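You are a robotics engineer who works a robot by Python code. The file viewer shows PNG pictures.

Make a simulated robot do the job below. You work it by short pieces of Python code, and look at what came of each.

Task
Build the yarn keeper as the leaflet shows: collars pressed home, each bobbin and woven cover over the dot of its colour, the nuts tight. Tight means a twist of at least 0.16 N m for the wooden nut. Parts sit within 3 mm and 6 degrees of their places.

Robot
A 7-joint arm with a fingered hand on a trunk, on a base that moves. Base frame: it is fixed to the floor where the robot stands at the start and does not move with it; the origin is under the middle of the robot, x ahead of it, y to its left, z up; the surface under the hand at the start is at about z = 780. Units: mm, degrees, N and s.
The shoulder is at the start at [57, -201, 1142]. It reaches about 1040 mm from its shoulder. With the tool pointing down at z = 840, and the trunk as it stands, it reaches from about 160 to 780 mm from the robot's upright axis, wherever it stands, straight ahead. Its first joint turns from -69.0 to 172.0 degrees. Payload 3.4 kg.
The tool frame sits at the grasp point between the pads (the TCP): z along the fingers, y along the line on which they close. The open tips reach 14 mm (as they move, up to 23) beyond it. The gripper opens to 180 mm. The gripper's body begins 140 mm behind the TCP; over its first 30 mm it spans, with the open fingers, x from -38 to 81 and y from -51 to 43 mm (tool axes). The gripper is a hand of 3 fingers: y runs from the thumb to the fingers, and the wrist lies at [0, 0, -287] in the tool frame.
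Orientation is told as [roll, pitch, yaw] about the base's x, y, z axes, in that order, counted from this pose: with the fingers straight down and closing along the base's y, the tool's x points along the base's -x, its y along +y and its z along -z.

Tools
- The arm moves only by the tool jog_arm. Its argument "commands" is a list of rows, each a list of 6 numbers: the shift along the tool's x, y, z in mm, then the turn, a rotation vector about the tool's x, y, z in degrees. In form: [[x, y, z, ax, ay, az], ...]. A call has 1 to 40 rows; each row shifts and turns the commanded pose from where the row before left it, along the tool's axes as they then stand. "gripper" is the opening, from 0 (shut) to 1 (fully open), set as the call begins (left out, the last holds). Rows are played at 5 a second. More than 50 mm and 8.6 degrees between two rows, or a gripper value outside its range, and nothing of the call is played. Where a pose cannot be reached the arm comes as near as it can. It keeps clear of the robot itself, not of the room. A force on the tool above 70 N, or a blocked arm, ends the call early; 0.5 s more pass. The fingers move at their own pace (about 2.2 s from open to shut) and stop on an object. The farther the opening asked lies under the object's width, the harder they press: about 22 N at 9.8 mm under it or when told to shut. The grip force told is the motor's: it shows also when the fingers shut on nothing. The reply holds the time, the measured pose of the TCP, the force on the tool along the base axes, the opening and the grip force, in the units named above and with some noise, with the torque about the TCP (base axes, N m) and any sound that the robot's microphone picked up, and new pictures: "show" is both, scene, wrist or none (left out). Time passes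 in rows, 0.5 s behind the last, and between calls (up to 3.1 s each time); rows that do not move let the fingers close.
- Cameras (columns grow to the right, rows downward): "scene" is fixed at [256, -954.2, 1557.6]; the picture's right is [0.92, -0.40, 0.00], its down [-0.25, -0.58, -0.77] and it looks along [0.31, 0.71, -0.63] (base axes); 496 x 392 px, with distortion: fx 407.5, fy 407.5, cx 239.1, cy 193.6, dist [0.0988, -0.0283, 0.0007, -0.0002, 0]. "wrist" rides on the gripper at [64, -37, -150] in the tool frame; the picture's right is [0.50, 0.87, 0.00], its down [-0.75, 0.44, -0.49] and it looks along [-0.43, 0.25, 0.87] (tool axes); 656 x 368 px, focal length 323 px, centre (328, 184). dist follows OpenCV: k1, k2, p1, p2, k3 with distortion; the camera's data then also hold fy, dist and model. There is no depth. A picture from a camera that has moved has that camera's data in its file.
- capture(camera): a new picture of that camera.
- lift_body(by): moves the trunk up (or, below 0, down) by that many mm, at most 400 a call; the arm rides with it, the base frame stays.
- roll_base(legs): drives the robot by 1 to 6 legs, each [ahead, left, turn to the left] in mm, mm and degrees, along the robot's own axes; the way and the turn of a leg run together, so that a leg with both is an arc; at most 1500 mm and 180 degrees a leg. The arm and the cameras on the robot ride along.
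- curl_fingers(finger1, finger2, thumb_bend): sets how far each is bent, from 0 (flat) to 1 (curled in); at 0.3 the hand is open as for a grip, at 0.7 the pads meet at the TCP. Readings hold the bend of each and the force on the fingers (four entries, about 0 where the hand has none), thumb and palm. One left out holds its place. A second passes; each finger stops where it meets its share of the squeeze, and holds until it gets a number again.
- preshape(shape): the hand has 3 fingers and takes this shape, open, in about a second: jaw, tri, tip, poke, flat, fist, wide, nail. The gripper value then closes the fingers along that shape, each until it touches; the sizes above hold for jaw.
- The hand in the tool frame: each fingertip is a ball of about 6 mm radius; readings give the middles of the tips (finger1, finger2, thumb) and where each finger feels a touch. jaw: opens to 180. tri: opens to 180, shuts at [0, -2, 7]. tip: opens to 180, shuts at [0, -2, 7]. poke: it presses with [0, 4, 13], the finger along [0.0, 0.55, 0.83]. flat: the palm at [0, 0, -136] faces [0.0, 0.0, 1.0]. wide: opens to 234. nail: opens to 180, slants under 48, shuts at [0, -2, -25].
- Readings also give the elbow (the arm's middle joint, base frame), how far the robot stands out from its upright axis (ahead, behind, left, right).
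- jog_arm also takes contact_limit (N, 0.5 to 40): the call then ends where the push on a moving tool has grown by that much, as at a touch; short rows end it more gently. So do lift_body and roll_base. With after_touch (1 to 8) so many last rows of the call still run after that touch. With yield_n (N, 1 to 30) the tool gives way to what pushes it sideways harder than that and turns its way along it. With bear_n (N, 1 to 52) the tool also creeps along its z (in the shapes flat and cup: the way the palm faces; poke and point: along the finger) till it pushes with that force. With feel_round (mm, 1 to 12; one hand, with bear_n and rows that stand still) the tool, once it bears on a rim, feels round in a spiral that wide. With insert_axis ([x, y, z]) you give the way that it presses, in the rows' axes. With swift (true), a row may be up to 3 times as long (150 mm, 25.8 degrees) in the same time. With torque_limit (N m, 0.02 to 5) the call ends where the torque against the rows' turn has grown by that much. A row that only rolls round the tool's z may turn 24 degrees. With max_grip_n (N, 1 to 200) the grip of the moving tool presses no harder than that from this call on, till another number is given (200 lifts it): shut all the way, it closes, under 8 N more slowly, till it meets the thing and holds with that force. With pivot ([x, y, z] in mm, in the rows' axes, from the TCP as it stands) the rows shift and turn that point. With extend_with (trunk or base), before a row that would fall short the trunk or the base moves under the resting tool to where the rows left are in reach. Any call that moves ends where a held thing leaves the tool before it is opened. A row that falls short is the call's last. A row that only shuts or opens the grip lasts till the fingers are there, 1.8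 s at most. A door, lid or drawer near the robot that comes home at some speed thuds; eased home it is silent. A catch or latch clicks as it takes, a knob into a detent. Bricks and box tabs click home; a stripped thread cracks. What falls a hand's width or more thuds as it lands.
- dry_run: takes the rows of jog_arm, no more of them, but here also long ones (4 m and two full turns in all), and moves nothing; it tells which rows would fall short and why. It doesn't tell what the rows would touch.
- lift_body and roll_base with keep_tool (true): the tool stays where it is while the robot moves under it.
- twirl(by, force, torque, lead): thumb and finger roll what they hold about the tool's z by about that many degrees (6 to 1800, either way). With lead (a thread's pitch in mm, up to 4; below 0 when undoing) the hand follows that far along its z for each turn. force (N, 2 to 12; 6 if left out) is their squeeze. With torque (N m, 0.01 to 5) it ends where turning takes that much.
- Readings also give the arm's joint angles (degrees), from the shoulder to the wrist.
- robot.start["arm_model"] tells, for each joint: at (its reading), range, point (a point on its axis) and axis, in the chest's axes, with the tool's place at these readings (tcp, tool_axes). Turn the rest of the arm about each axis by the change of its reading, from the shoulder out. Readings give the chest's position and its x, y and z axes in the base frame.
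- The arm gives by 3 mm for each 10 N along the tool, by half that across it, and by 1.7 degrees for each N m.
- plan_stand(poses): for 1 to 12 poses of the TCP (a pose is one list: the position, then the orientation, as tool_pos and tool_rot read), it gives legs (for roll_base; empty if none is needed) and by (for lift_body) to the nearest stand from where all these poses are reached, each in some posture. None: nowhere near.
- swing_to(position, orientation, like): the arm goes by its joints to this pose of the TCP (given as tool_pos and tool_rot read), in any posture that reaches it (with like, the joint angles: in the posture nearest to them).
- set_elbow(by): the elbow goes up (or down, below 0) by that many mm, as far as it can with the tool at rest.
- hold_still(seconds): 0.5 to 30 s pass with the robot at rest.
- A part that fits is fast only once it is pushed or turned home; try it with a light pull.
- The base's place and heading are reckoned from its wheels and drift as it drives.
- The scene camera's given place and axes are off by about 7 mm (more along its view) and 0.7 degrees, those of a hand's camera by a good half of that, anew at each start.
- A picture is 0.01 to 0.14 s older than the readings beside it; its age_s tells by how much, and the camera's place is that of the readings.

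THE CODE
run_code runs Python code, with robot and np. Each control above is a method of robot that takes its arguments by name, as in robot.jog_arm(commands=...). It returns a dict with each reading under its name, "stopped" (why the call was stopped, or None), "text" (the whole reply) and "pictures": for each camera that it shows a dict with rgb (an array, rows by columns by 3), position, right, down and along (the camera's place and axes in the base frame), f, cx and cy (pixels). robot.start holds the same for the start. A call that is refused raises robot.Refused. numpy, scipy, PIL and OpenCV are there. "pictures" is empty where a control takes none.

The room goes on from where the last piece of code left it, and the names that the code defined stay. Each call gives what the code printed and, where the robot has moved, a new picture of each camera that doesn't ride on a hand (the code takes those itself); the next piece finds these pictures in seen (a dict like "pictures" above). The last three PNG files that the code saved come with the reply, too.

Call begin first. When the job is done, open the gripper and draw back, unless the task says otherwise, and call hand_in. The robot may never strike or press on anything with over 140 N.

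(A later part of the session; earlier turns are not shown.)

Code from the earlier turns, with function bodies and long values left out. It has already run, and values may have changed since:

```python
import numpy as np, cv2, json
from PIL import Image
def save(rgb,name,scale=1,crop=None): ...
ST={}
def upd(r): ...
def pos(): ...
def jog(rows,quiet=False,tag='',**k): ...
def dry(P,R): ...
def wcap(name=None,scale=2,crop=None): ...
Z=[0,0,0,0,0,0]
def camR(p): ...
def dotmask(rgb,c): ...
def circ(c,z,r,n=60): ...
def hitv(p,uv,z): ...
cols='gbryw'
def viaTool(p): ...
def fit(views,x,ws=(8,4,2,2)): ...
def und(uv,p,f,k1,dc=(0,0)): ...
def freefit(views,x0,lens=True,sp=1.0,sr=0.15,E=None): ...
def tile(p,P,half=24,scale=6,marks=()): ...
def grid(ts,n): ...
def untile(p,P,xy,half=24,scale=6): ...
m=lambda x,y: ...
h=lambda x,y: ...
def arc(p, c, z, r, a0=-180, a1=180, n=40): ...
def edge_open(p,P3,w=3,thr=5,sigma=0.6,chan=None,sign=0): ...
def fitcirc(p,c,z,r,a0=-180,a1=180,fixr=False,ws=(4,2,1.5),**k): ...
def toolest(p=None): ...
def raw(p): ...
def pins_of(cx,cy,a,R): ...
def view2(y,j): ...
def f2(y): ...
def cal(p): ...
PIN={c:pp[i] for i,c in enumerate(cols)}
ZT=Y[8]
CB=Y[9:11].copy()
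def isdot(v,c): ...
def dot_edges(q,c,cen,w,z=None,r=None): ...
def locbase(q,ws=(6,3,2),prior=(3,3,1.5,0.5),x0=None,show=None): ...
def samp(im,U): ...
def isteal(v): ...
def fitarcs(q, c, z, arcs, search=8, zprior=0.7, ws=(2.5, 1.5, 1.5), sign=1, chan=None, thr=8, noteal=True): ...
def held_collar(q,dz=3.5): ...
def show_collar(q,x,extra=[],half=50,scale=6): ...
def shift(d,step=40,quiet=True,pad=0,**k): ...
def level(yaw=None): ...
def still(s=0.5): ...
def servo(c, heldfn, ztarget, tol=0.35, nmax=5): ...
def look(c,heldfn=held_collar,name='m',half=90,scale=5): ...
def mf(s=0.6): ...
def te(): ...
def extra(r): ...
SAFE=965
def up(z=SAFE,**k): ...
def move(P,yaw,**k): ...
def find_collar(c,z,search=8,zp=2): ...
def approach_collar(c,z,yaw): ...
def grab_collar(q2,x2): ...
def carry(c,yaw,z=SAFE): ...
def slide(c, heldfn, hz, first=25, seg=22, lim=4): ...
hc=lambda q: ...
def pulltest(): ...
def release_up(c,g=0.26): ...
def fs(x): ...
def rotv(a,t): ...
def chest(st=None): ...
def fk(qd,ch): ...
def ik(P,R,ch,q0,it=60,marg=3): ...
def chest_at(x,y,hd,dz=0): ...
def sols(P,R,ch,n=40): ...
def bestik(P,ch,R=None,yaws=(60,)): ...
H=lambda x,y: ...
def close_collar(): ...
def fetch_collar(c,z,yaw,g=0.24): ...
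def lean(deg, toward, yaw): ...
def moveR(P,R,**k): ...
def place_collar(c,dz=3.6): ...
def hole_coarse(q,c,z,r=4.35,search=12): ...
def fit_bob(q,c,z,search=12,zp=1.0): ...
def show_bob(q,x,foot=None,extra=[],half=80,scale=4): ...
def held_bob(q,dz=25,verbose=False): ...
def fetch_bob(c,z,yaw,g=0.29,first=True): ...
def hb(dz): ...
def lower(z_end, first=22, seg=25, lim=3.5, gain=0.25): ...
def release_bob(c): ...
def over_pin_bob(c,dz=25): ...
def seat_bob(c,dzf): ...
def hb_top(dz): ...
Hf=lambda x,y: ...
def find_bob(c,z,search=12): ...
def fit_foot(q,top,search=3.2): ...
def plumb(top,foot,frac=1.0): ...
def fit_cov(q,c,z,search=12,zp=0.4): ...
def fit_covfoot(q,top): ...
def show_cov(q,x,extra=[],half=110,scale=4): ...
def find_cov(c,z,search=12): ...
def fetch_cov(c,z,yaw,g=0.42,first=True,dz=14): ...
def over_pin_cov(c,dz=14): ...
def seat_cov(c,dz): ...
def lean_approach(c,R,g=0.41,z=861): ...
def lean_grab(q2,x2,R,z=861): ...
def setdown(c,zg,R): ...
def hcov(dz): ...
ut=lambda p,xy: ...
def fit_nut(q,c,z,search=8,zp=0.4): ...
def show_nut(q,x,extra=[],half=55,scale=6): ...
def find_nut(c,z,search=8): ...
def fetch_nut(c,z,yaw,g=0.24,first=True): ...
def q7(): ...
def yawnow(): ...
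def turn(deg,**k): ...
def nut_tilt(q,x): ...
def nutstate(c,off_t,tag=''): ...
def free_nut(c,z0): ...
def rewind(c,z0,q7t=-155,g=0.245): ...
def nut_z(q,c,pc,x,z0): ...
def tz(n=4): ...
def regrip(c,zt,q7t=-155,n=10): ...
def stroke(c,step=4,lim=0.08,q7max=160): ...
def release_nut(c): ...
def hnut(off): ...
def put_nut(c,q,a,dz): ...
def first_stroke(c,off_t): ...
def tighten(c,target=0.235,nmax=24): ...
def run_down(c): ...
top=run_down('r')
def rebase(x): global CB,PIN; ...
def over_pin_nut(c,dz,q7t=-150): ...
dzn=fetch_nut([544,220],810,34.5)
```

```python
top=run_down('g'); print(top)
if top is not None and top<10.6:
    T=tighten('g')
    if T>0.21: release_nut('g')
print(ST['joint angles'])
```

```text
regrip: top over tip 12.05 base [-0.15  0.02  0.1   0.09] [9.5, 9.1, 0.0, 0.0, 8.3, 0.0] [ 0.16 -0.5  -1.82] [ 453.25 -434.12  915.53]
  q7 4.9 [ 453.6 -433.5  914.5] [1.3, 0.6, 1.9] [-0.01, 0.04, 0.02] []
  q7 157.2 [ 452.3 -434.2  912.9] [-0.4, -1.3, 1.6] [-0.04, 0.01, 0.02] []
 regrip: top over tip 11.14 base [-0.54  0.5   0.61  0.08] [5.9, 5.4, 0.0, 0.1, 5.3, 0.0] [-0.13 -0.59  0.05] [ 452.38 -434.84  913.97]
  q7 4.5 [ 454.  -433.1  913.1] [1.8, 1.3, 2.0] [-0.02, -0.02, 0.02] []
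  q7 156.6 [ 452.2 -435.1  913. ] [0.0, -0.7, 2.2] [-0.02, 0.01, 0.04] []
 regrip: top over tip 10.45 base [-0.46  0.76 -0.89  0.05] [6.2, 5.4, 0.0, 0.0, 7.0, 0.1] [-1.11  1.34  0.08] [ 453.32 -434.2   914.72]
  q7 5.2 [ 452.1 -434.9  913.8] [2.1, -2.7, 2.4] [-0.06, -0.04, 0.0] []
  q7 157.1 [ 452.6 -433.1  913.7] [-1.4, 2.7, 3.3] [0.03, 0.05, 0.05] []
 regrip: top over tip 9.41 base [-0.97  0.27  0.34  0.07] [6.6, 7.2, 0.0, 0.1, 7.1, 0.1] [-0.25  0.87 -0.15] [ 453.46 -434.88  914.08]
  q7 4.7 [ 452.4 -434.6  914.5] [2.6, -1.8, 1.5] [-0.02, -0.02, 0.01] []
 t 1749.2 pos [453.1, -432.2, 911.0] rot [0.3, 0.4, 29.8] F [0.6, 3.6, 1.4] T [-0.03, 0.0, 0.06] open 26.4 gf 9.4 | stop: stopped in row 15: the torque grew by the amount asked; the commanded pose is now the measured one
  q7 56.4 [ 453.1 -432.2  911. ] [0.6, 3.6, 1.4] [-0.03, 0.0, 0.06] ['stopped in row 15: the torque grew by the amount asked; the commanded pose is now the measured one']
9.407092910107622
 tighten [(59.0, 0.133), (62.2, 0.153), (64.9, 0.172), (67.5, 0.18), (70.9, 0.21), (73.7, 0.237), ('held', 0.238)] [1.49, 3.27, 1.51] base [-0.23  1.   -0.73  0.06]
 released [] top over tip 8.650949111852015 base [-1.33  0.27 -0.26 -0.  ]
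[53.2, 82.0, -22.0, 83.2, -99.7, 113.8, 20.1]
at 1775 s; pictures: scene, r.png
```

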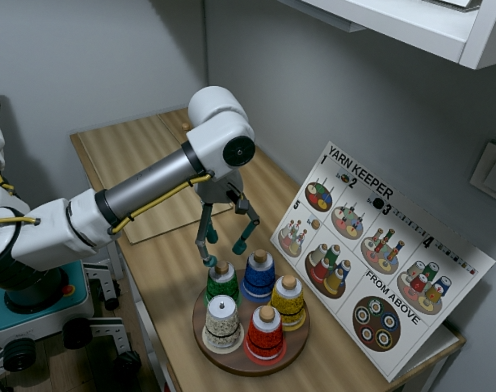

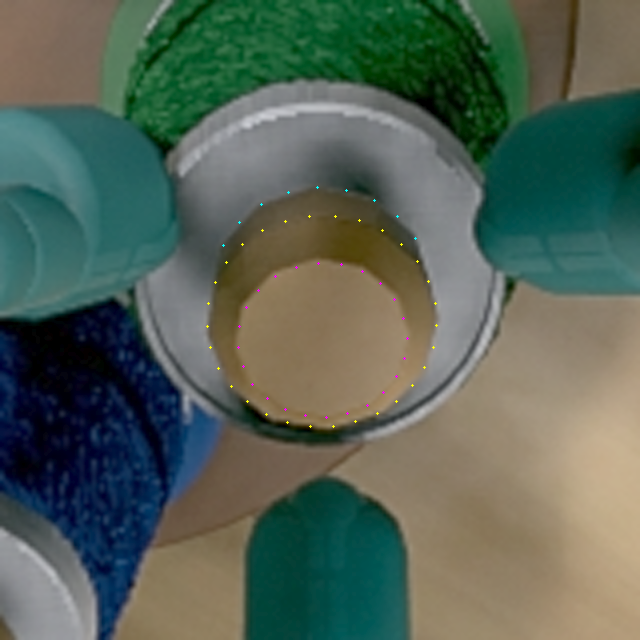

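```python
print(ST['elbow'])
for P in ([480,-380,SAFE],[520,-280,SAFE],[540,-150,SAFE]):
    move(P,60,step=20); print(pos(),ST['joint angles'],ST['elbow'])
    if ST['elbow'][2]<1120:
        upd(robot.set_elbow(by=float(1170-ST['elbow'][2]))); print('  raised',ST['joint angles'],ST['elbow'])
print(dry([624,333,SAFE],[0,0,60]))
```

```text
[121.9, -435.6, 1121.3]
[ 480.3 -382.6  965.8] [66.0, 77.5, -33.7, 86.0, -99.2, 115.0, 33.1] [158.1, -426.0, 1110.1]
  raised [98.5, 81.6, -78.1, 85.5, -90.9, 104.3, 33.8] [135.1, -429.3, 1171.7]
[ 521.1 -279.3  965.3] [98.1, 71.9, -76.3, 90.0, -89.8, 104.9, 48.2] [201.6, -411.4, 1164.8]
[ 538.9 -151.5  964.6] [97.7, 59.2, -74.4, 94.9, -88.9, 106.4, 65.4] [276.5, -374.4, 1153.3]
every row is in reach
fingertips at the last pose, as now bent (base frame): [[599.0, 319.0, 959.0], [623.0, 363.0, 959.0], [649.0, 319.0, 959.0]]
at 1782 s; pictures: scene
```

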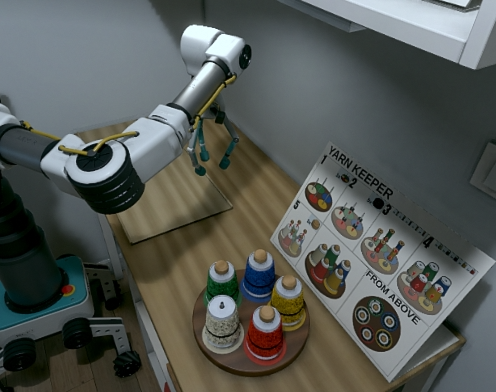

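```python
dzn=fetch_nut([623,331],803,60); print(dzn,ST['joint angles'])
if dzn:
    up(); move([560,100,SAFE],60)
    q,a=over_pin_nut('w',dzn)
    off_t=put_nut('w',q,a,dzn); print(off_t)
    if off_t is not None: print(first_stroke('w',off_t))
```

```text
nut (array([622.68, 330.67, 802.93]), np.float64(0.14), [72, 81]) te [623.12 332.63 859.71]
 nut (array([622.33, 329.63, 802.57]), np.float64(0.15), [65, 84]) te [622.89 329.94 825.67]
 nut (array([622.35, 330.36, 801.04]), np.float64(0.16), [74, 85]) te [622.22 330.05 799.47]
[10.4, 8.9, 0.1, 0.0, 9.2, 0.0] [622.21 330.1  799.47] 24.9 []
 held [-2.05 -1.11  3.31] (np.float64(0.14), [84, 57]) 24.9 [10.9, 8.8, 0.0, 0.0, 8.5, 0.0]
3.5304491788081123 [98.0, -7.5, -87.1, 46.2, -91.5, 92.4, 83.8]
[95.2, 88.9, -66.0, 72.8, -97.3, 111.2, -149.9] -137.79999999999998
 held [1.45 0.38 3.37] (np.float64(0.16), [82, 56]) base [-1.    0.57  0.46  0.06] {'g': 1, 'b': 0, 'r': 26, 'y': 19, 'w': 30} 0.09
 top [-0.03 -0.07] (np.float64(0.11), [83]) shoulder [0.09 0.18] (np.float64(0.23), [59]) band [ 0.01 -0.38] (np.float64(0.08), [17])
 servo [ -1.73  -0.65 -56.86] | base [-0.99  0.53  0.34  0.02] 71 0.09 | held [1.52 0.59 3.83] (np.float64(0.16), [84, 55]) te [ 421.03 -515.04  986.76] 25.3
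 servo [-1.3  -0.79 -0.4 ] | base [-1.83 -0.49  0.89  0.04] 57 0.12 | held [1.84 0.8  3.83] (np.float64(0.17), [82, 55]) te [ 419.45 -516.15  930.85] 23.6
 servo [ 0.05  0.88 -0.48] | base [-0.21 -0.06  0.71  0.08] 62 0.11 | held [1.94 0.6  3.83] (np.float64(0.18), [80, 56]) te [ 419.63 -517.25  930.75] 23.2
 servo [-0.01 -0.45  0.16] | base [-1.28 -0.    0.2   0.03] 59 0.07 | held [1.93 0.61 3.83] (np.float64(0.19), [84, 53]) te [ 418.62 -515.81  929.6 ] 23.2
 servo [-0.27  0.33  0.01] | base [-1.36 -0.22  0.26 -0.01] 61 0.1 | held [1.94 0.62 3.83] (np.float64(0.18), [83, 54]) te [ 418.77 -516.78  929.81] 23.2
 servo [0.25 0.08 0.42] | base [-1.45  0.75  0.19 -0.07] 63 0.1 | held [1.95 0.62 3.83] (np.float64(0.17), [84, 55]) te [ 418.13 -515.48  929.33] 23.2
 t 1818.3 pos [419.0, -516.7, 916.5] rot [-0.1, -0.1, -137.8] F [-0.2, 1.1, -0.3] T [0.0, -0.01, -0.02] open 24.7 gf 10.4 | stop: stopped in row 13: the force on the tool changed by as much as was asked; the commanded pose now lies on the row's line, as far along as the tool got
 depth 7.94 pin-nut [-0.12 -0.96] [-1.17  0.09 -0.73] ["stopped in row 13: the force on the tool changed by as much as was asked; the commanded pose now lies on the row's line, as far along as the tool got"]
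 t 1820.6 pos [419.1, -515.3, 917.7] rot [-0.1, -0.1, -137.8] F [-1.0, 2.5, 1.2] T [0.05, 0.03, 0.03] open 25.1 gf 10.3 | stop: stopped in row 4: the force on the tool changed by as much as was asked; the commanded pose now lies on the row's line, as far along as the tool got
 depth 7.96 pin-nut [ 0.03 -0.57] [-0.75  2.66  0.8 ] ["stopped in row 4: the force on the tool changed by as much as was asked; the commanded pose now lies on the row's line, as far along as the tool got"]
 t 1822.9 pos [419.1, -515.5, 917.7] rot [-0.1, -0.1, -137.8] F [-0.4, 3.5, 1.8] T [0.04, -0.02, -0.01] open 24.7 gf 10.7 | stop: stopped in row 4: the force on the tool changed by as much as was asked; the commanded pose now lies on the row's line, as far along as the tool got
 depth 8.03 pin-nut [ 0.06 -0.42] [-0.03  2.84  1.34] ["stopped in row 4: the force on the tool changed by as much as was asked; the commanded pose now lies on the row's line, as far along as the tool got"]
[ 2.06  0.52 -3.83]
  q7 1.2 [ 423.5 -512.9  916.4] [2.6, -0.6, 2.9] [-0.04, 0.04, 0.04] []
  q7 150.7 [ 419.7 -516.7  917.2] [-1.5, 3.2, 3.7] [0.03, 0.01, 0.05] []
True
at 1833 s; pictures: scene, g.png, o.png, m.png
```

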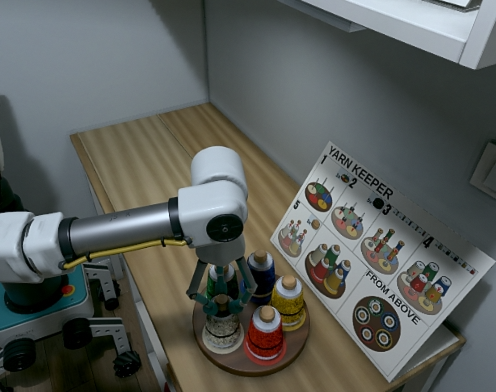

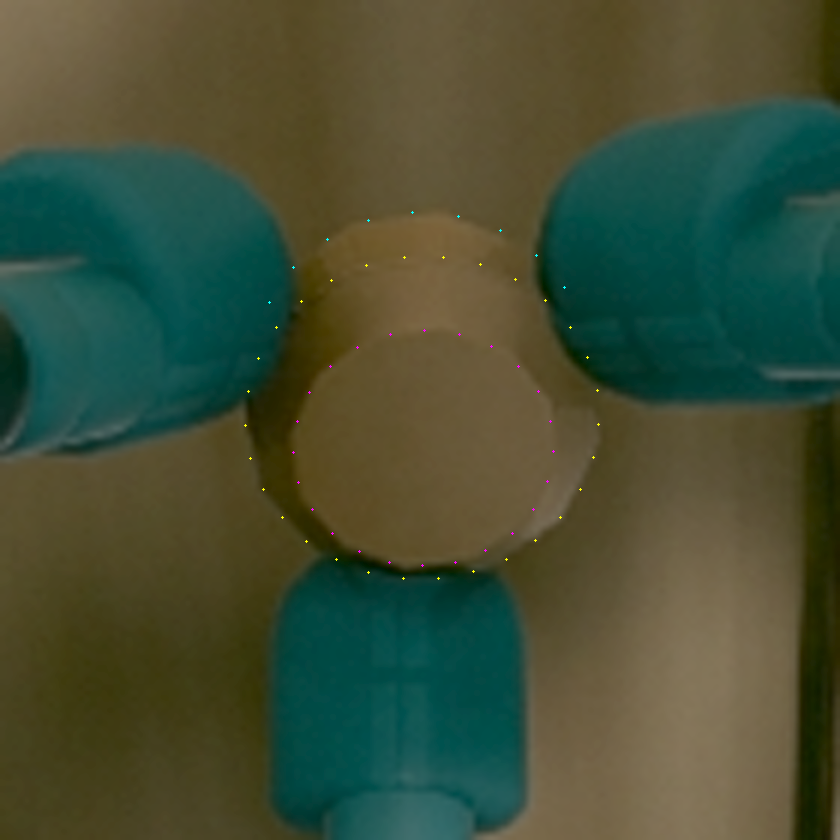

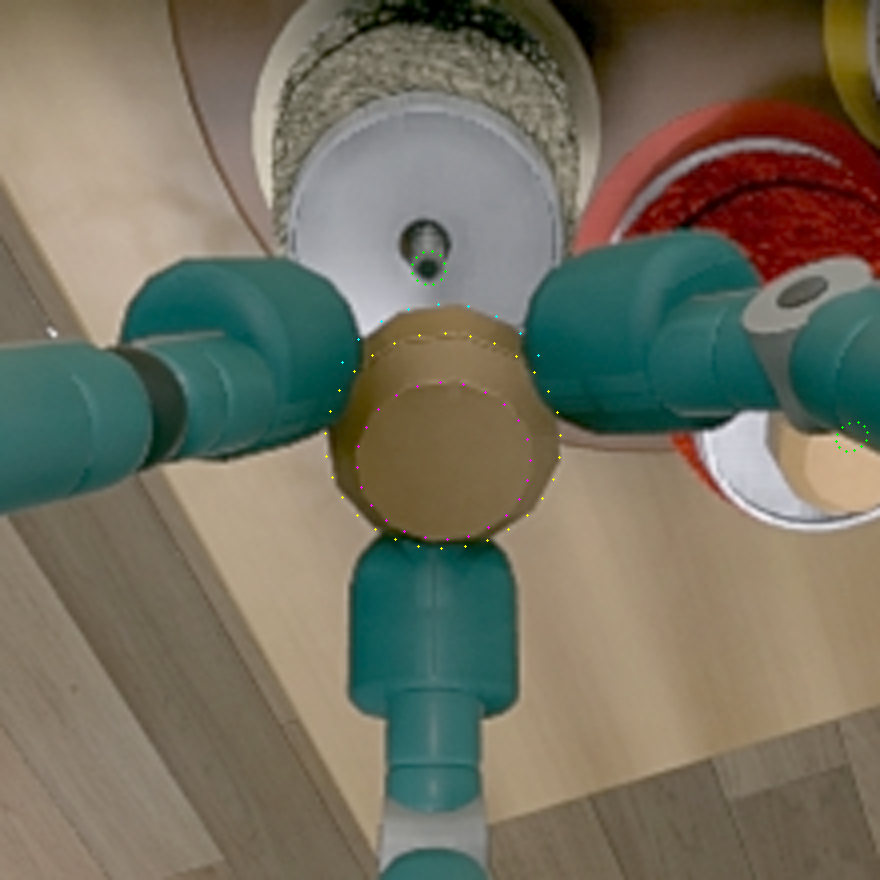

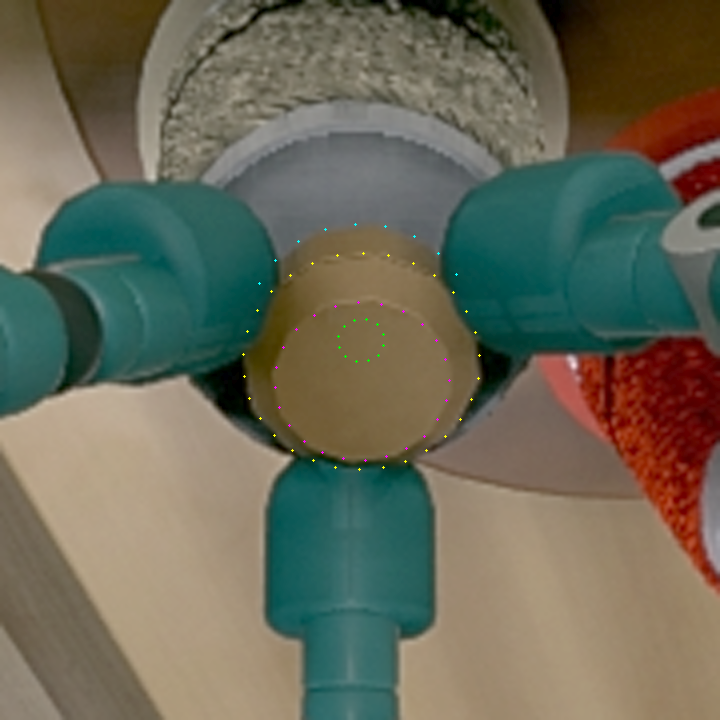

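```python
top=run_down('w'); print(top)
if top is not None and top<10.6:
    T=tighten('w')
    if T>0.21: release_nut('w')
print(ST['joint angles'],ST['elbow'])
```

```text
regrip: top over tip 11.76 base [-0.45 -0.28 -0.27  0.12] [8.4, 9.3, 0.0, 0.0, 10.4, 0.0] [-0.68  1.58  0.22] [ 420.06 -515.11  915.4 ]
  q7 5.1 [ 419.8 -515.5  914.7] [1.0, -1.8, 2.6] [-0.02, -0.01, 0.05] []
  q7 157.2 [ 419.7 -515.6  914.4] [-0.7, 2.2, 1.1] [0.03, 0.03, 0.05] []
 regrip: top over tip 10.73 base [-1.14  0.34  0.6   0.17] [6.2, 6.3, 0.0, 0.0, 7.1, 0.0] [-0.97  1.69 -0.34] [ 421.63 -516.43  913.53]
  q7 4.9 [ 422.  -516.2  912.2] [2.2, -1.1, 2.1] [0.0, -0.02, 0.05] []
  q7 157.1 [ 421.5 -516.   911.9] [2.7, -2.2, 1.7] [0.02, 0.02, 0.02] []
 regrip: top over tip 10.05 base [-1.62  0.17  0.73 -0.21] [8.8, 8.0, 0.0, 0.0, 9.2, 0.1] [ 0.14  0.11 -0.34] [ 419.57 -515.51  913.27]
  q7 4.8 [ 419.1 -513.3  912.7] [-3.0, 1.4, 2.5] [-0.04, 0.07, 0.0] []
  q7 156.5 [ 420.1 -515.1  910.2] [4.1, 0.2, 2.3] [0.01, 0.0, 0.01] []
 regrip: top over tip 8.67 base [-1.15 -0.15  0.36 -0.22] [8.6, 7.5, 0.1, 0.0, 10.4, 0.0] [-1.71  0.95  0.07] [ 420.73 -514.71  914.24]
  q7 4.8 [ 421.5 -515.7  913. ] [1.4, 1.4, 1.6] [0.01, -0.02, 0.03] []
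 t 1937.8 pos [420.2, -515.8, 913.7] rot [-0.1, 0.0, 14.8] F [2.0, -0.9, -0.2] T [0.0, -0.02, 0.1] open 25.8 gf 10.0 | stop: stopped in row 15: the torque grew by the amount asked; the commanded pose is now the measured one
  q7 57.0 [ 420.2 -515.8  913.7] [2.0, -0.9, -0.2] [0.0, -0.02, 0.1] ['stopped in row 15: the torque grew by the amount asked; the commanded pose is now the measured one']
8.670814802987707
 tighten [(59.5, 0.16), (62.8, 0.202), (65.5, 0.198), (68.3, 0.232), (71.2, 0.25), ('held', 0.252)] [0.64, -2.4, 1.4] base [-2.11  0.4   0.24 -0.69]
 released [] top over tip 8.573924535424453 base [-1.31  0.84  0.13 -0.63]
[17.7, 106.1, -13.0, 74.4, -74.4, 91.7, 20.9] [70.2, -428.6, 1237.4]
at 1961 s; pictures: scene, r.png
```

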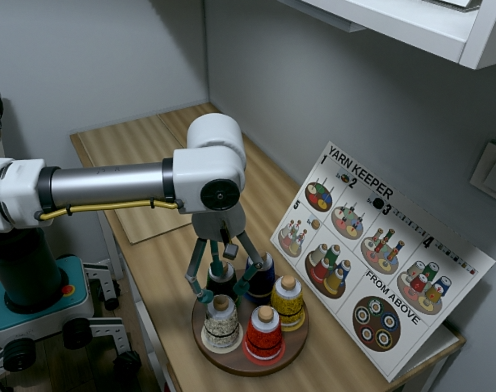

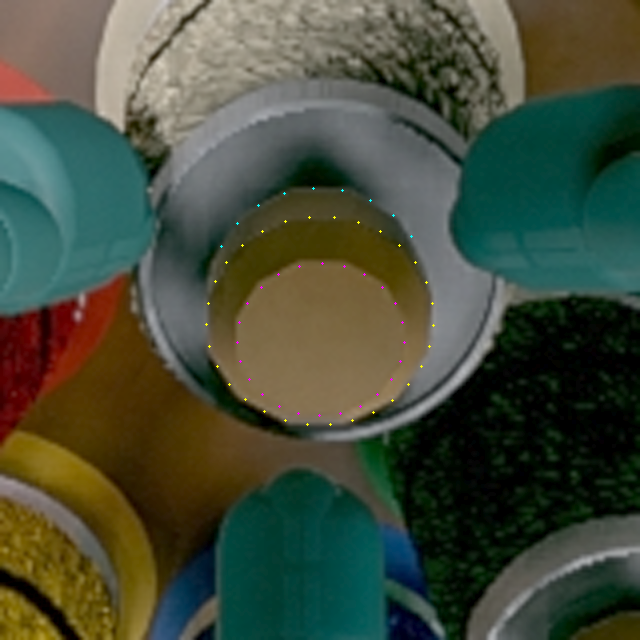

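```python
def phase(c):
    ph=[]
    for k in range(3):
        still(); q=cal(wcap()); pc,x,_,_=locbase(q); z=916.2+x[2]; a=fit_nut(q,pc[c],z,1.6,0.05)[0]; S=0
        for dz,r in ((0,10.5),(-5.2,14.68)):
            e=edge_open(q,arc(q,a,a[2]+dz,r,-180,179,240),w=1.6,thr=2.5); P=hitv(q,e,a[2]+dz)[:,:2]-a[:2]; rr=np.linalg.norm(P,axis=1); th=np.arctan2(P[:,1],P[:,0])
            from scipy.ndimage import median_filter
            d=np.clip(rr-median_filter(rr,21,mode='wrap'),-.4,.4); S+=np.sum(d*np.exp(12j*th))
        ph.append(S*np.exp(-12j*np.radians(x[3])))
    return np.degrees(np.angle(np.sum(ph)))/12,q,pc,x
def check_nut(c):
    move([*PIN[c],SAFE],40,gripper=0.245); move([*PIN[c],925],40,step=15,contact_limit=3); level()
    p0,q,pc,x=phase(c); im0=show_nut(q,np.array([*pc[c],916.3]),half=45,scale=4); T0=tz(6)
    shift([*(pc[c]-q['te'][:2]),915-q['te'][2]]); jog([Z]*8,gripper=0,max_grip_n=13,quiet=True); log=[round(float(tz(4)-T0),3)]; n=0
    for i in range(14):
        r=jog([[0,0,0,0,0,1.5]],quiet=True); n+=1; T=tz(5)-T0; log.append(round(float(T),3))
        if 'heard' in r['text']: print(extra(r)); break
        if T>0.2: break
    F=ST['mean force']; jog([Z]*5,gripper=0.245,quiet=True); shift([0,0,10]); jog([[0,0,0,0,0,-1.5]]*n,quiet=True)
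    p1,q,pc,x=phase(c); im1=show_nut(q,np.array([*pc[c],916.3]),half=45,scale=4)
    print(c,'torque',log,'F',F,'nut turned',np.round((p1-p0+15)%30-15,1),'top over tip',np.round(nut_z(q,c,pc,x,916.3),2),'base',x)
    up(step=15); return np.vstack([im0,im1])
rebase(np.array([-1.3,0.6,0,-0.6]))
ims=[check_nut(c) for c in 'wrybg']; save(np.hstack(ims),'m.png',0.85); print(ST['joint angles'],ST['elbow'])
```

```text
w torque [-0.021, 0.024, 0.078, 0.152, 0.176, 0.196, 0.262] F [-1.74, -0.83, 0.16] nut turned 0.1 top over tip 9.09 base [-0.35  1.26  0.57 -0.51]
r torque [-0.039, 0.016, 0.06, 0.13, 0.162, 0.204] F [-0.09, -0.32, -2.83] nut turned -0.4 top over tip 8.49 base [-0.59  1.11  0.42 -0.6 ]
y torque [-0.001, 0.032, 0.048, 0.068, 0.052, 0.1, 0.104, 0.12, 0.14, 0.168, 0.172, 0.18, 0.222] F [1.26, -0.89, -2.42] nut turned -0.8 top over tip 8.12 base [-0.35 -0.66  0.95 -1.93]
b torque [-0.015, 0.041, 0.099, 0.161, 0.205] F [-0.66, -1.23, -0.43] nut turned 0.4 top over tip 8.58 base [-0.55 -0.61 -0.4  -2.1 ]
g torque [-0.062, -0.017, 0.061, 0.119, 0.157, 0.195, 0.213] F [-0.37, -1.01, -0.2] nut turned 0.2 top over tip 8.17 base [-0.16 -0.03  0.19 -2.44]
[2.6, 109.8, -1.6, 83.2, -69.9, 86.8, 42.9] [98.2, -419.1, 1267.5]
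at 2169 s; pictures: scene, m.png
```

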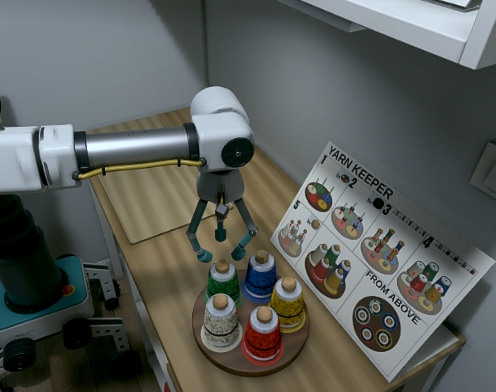

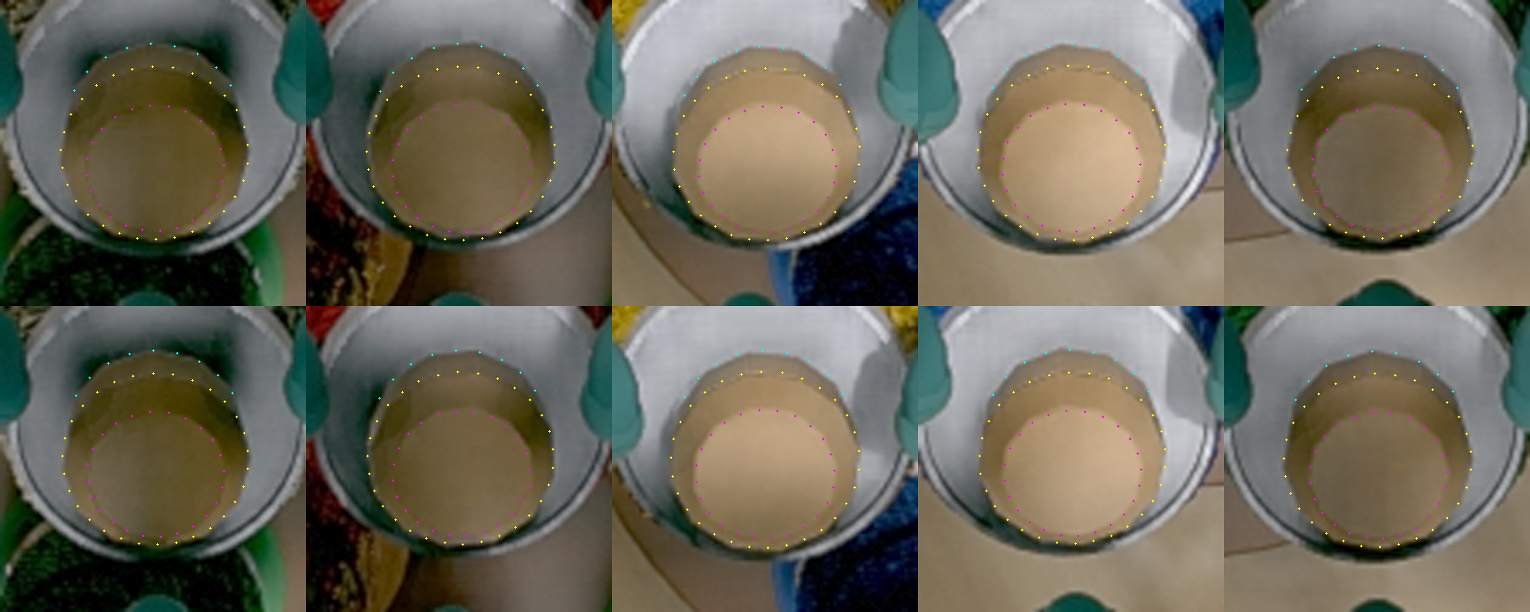

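```python
r=up(1005)
r=jog([Z]*8,gripper=1.0)
print(r['text'] if isinstance(r,dict) else r)
from PIL import Image
p=robot.capture(camera='wrist')['pictures']['wrist']
Image.fromarray(p['rgb']).resize((1312,736),Image.LANCZOS).save('final_wrist.png')
```

```text
t 2172.9 pos [455.5, -431.3, 1004.3] rot [0.4, 0.3, 40.0] F [-0.4, -0.2, -0.6] T [-0.02, 0.01, 0.02] open 179.8 gf 0.2 | stop: None
clock: 2172.9
tool_pos: [455.5, -431.3, 1004.3]
tool_rot: [0.4, 0.3, 40.0]
ft_force: [-0.4, -0.2, -0.6]
mean force: [0.07, -0.05, -0.01]
wrist_torque: [-0.02, 0.01, 0.02]
opening: 179.8
finger_force: 0.2
shape: tip
bend: [0.3, 0.3, 0.28]
finger forces: [0.0, 0.0, 0.0, 0.0, 0.0, 0.0]
fingertips: [[82.9, 47.8, 7.8], [-83.5, 48.1, 6.1], [-0.1, -96.8, 8.2]]
joint angles: [3.0, 112.7, 0.2, 81.1, -67.2, 89.9, 41.7]
elbow: [98.8, -411.5, 1285.6]
joints allow a turn about the tool's z of: [150.0, -210.0]
trunk travel left (down, up): [-250.0, 292.0]
robot x, y, heading: [0.8, 145.7, -0.2]
stands out: [529.0, 263.0, 252.0, 686.0]
chest position: [39.1, 138.6, 1142.9]
chest axes: [[0.992, -0.0015, -0.1263], [0.0024, 1.0, 0.0065], [0.1263, -0.0068, 0.992]]
at 2173 s; pictures: scene, final_wrist.png
```

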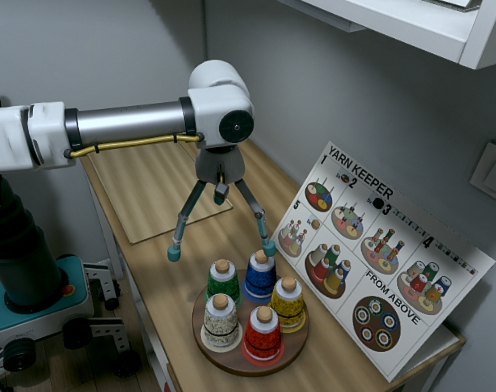

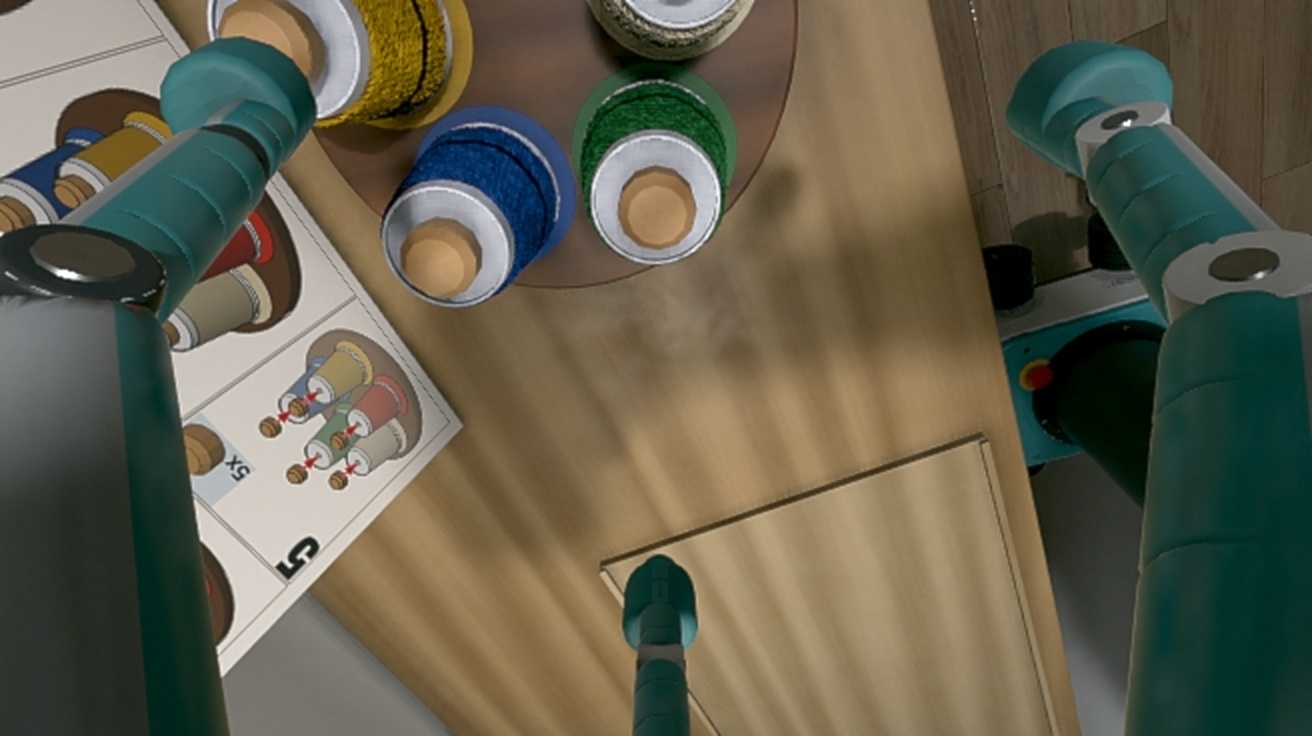

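```python
r=move([420,-280,1020],30)
r=robot.hold_still(seconds=1.5)
print(r['text'])
p=robot.capture(camera='scene')['pictures']['scene']
Image.fromarray(p['rgb']).crop((150,130,496,392)).resize((1384,1048),Image.LANCZOS).save('final_scene.png')
```

```text
clock: 2175.9
tool_pos: [417.7, -281.2, 1019.3]
tool_rot: [0.0, -0.1, 30.2]
ft_force: [-0.1, -0.5, 0.1]
mean force: [0.25, -0.24, 0.12]
wrist_torque: [0.0, 0.0, -0.02]
opening: 179.8
finger_force: 0.1
shape: tip
bend: [0.3, 0.3, 0.28]
finger forces: [0.1, 0.0, 0.0, 0.0, 0.1, 0.0]
fingertips: [[82.9, 47.8, 7.8], [-83.5, 48.1, 6.1], [-0.1, -96.8, 8.2]]
joint angles: [9.9, 116.9, 1.4, 105.6, -63.3, 86.6, 74.2]
elbow: [78.5, -400.6, 1318.5]
trunk travel left (down, up): [-250.0, 292.0]
robot x, y, heading: [0.8, 145.7, -0.2]
stands out: [478.0, 263.0, 252.0, 630.0]
chest position: [40.2, 138.8, 1142.9]
chest axes: [[0.9918, -0.0016, -0.1278], [0.0024, 1.0, 0.0059], [0.1278, -0.0062, 0.9918]]
at 2176 s; pictures: scene, final_scene.png
```

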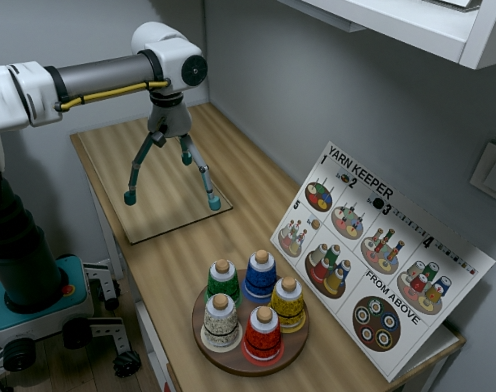

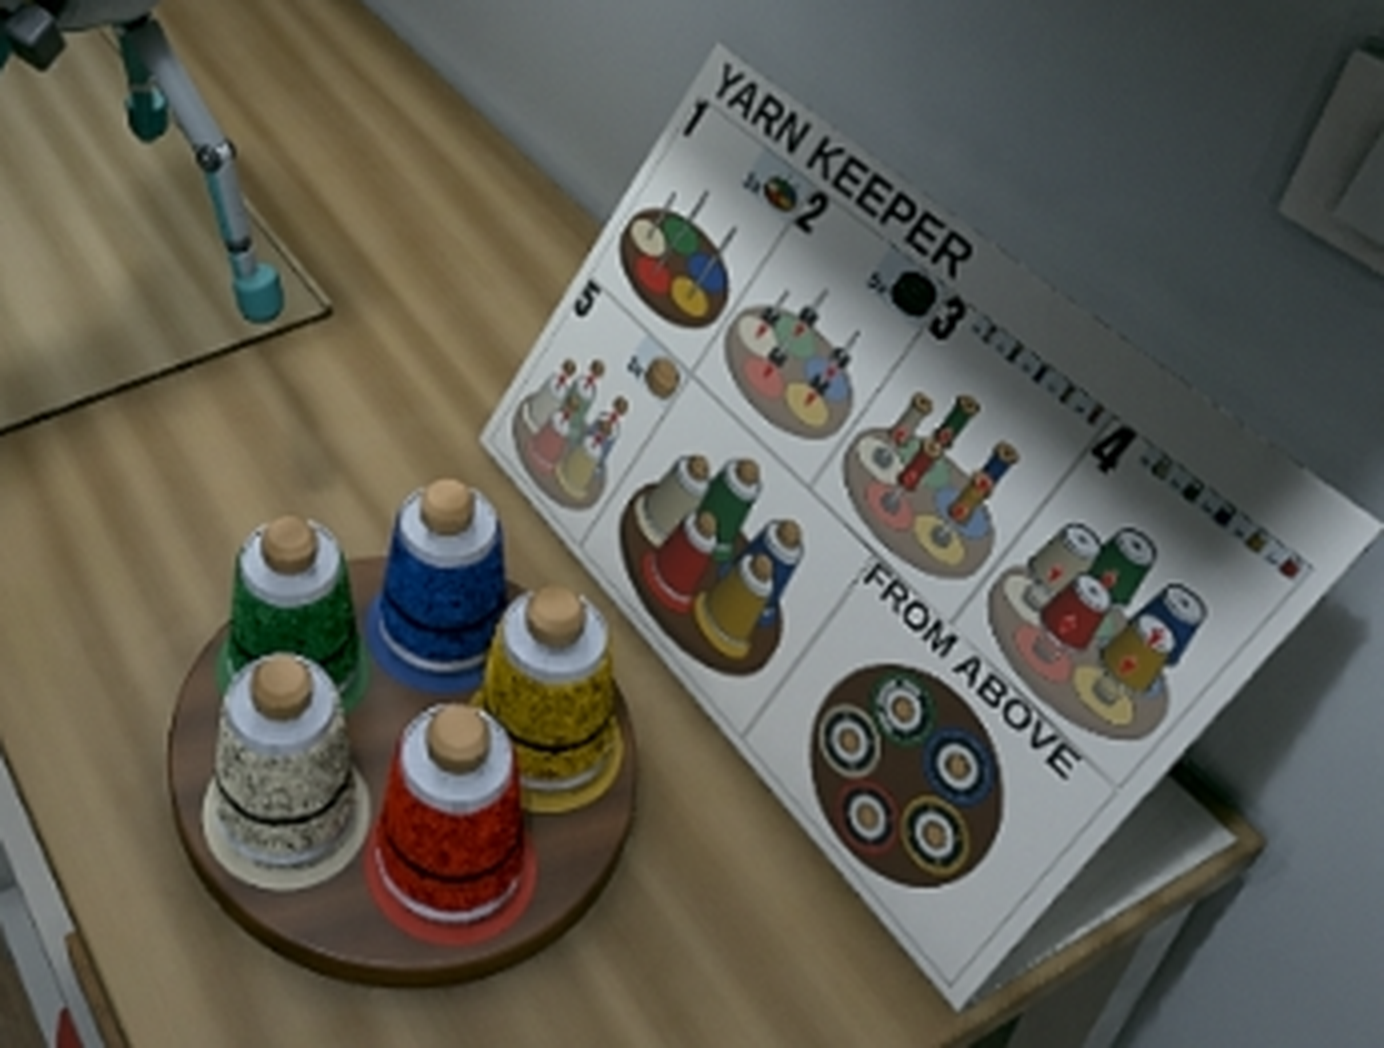

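Request:
hand_in()

```text
Handed in.
```

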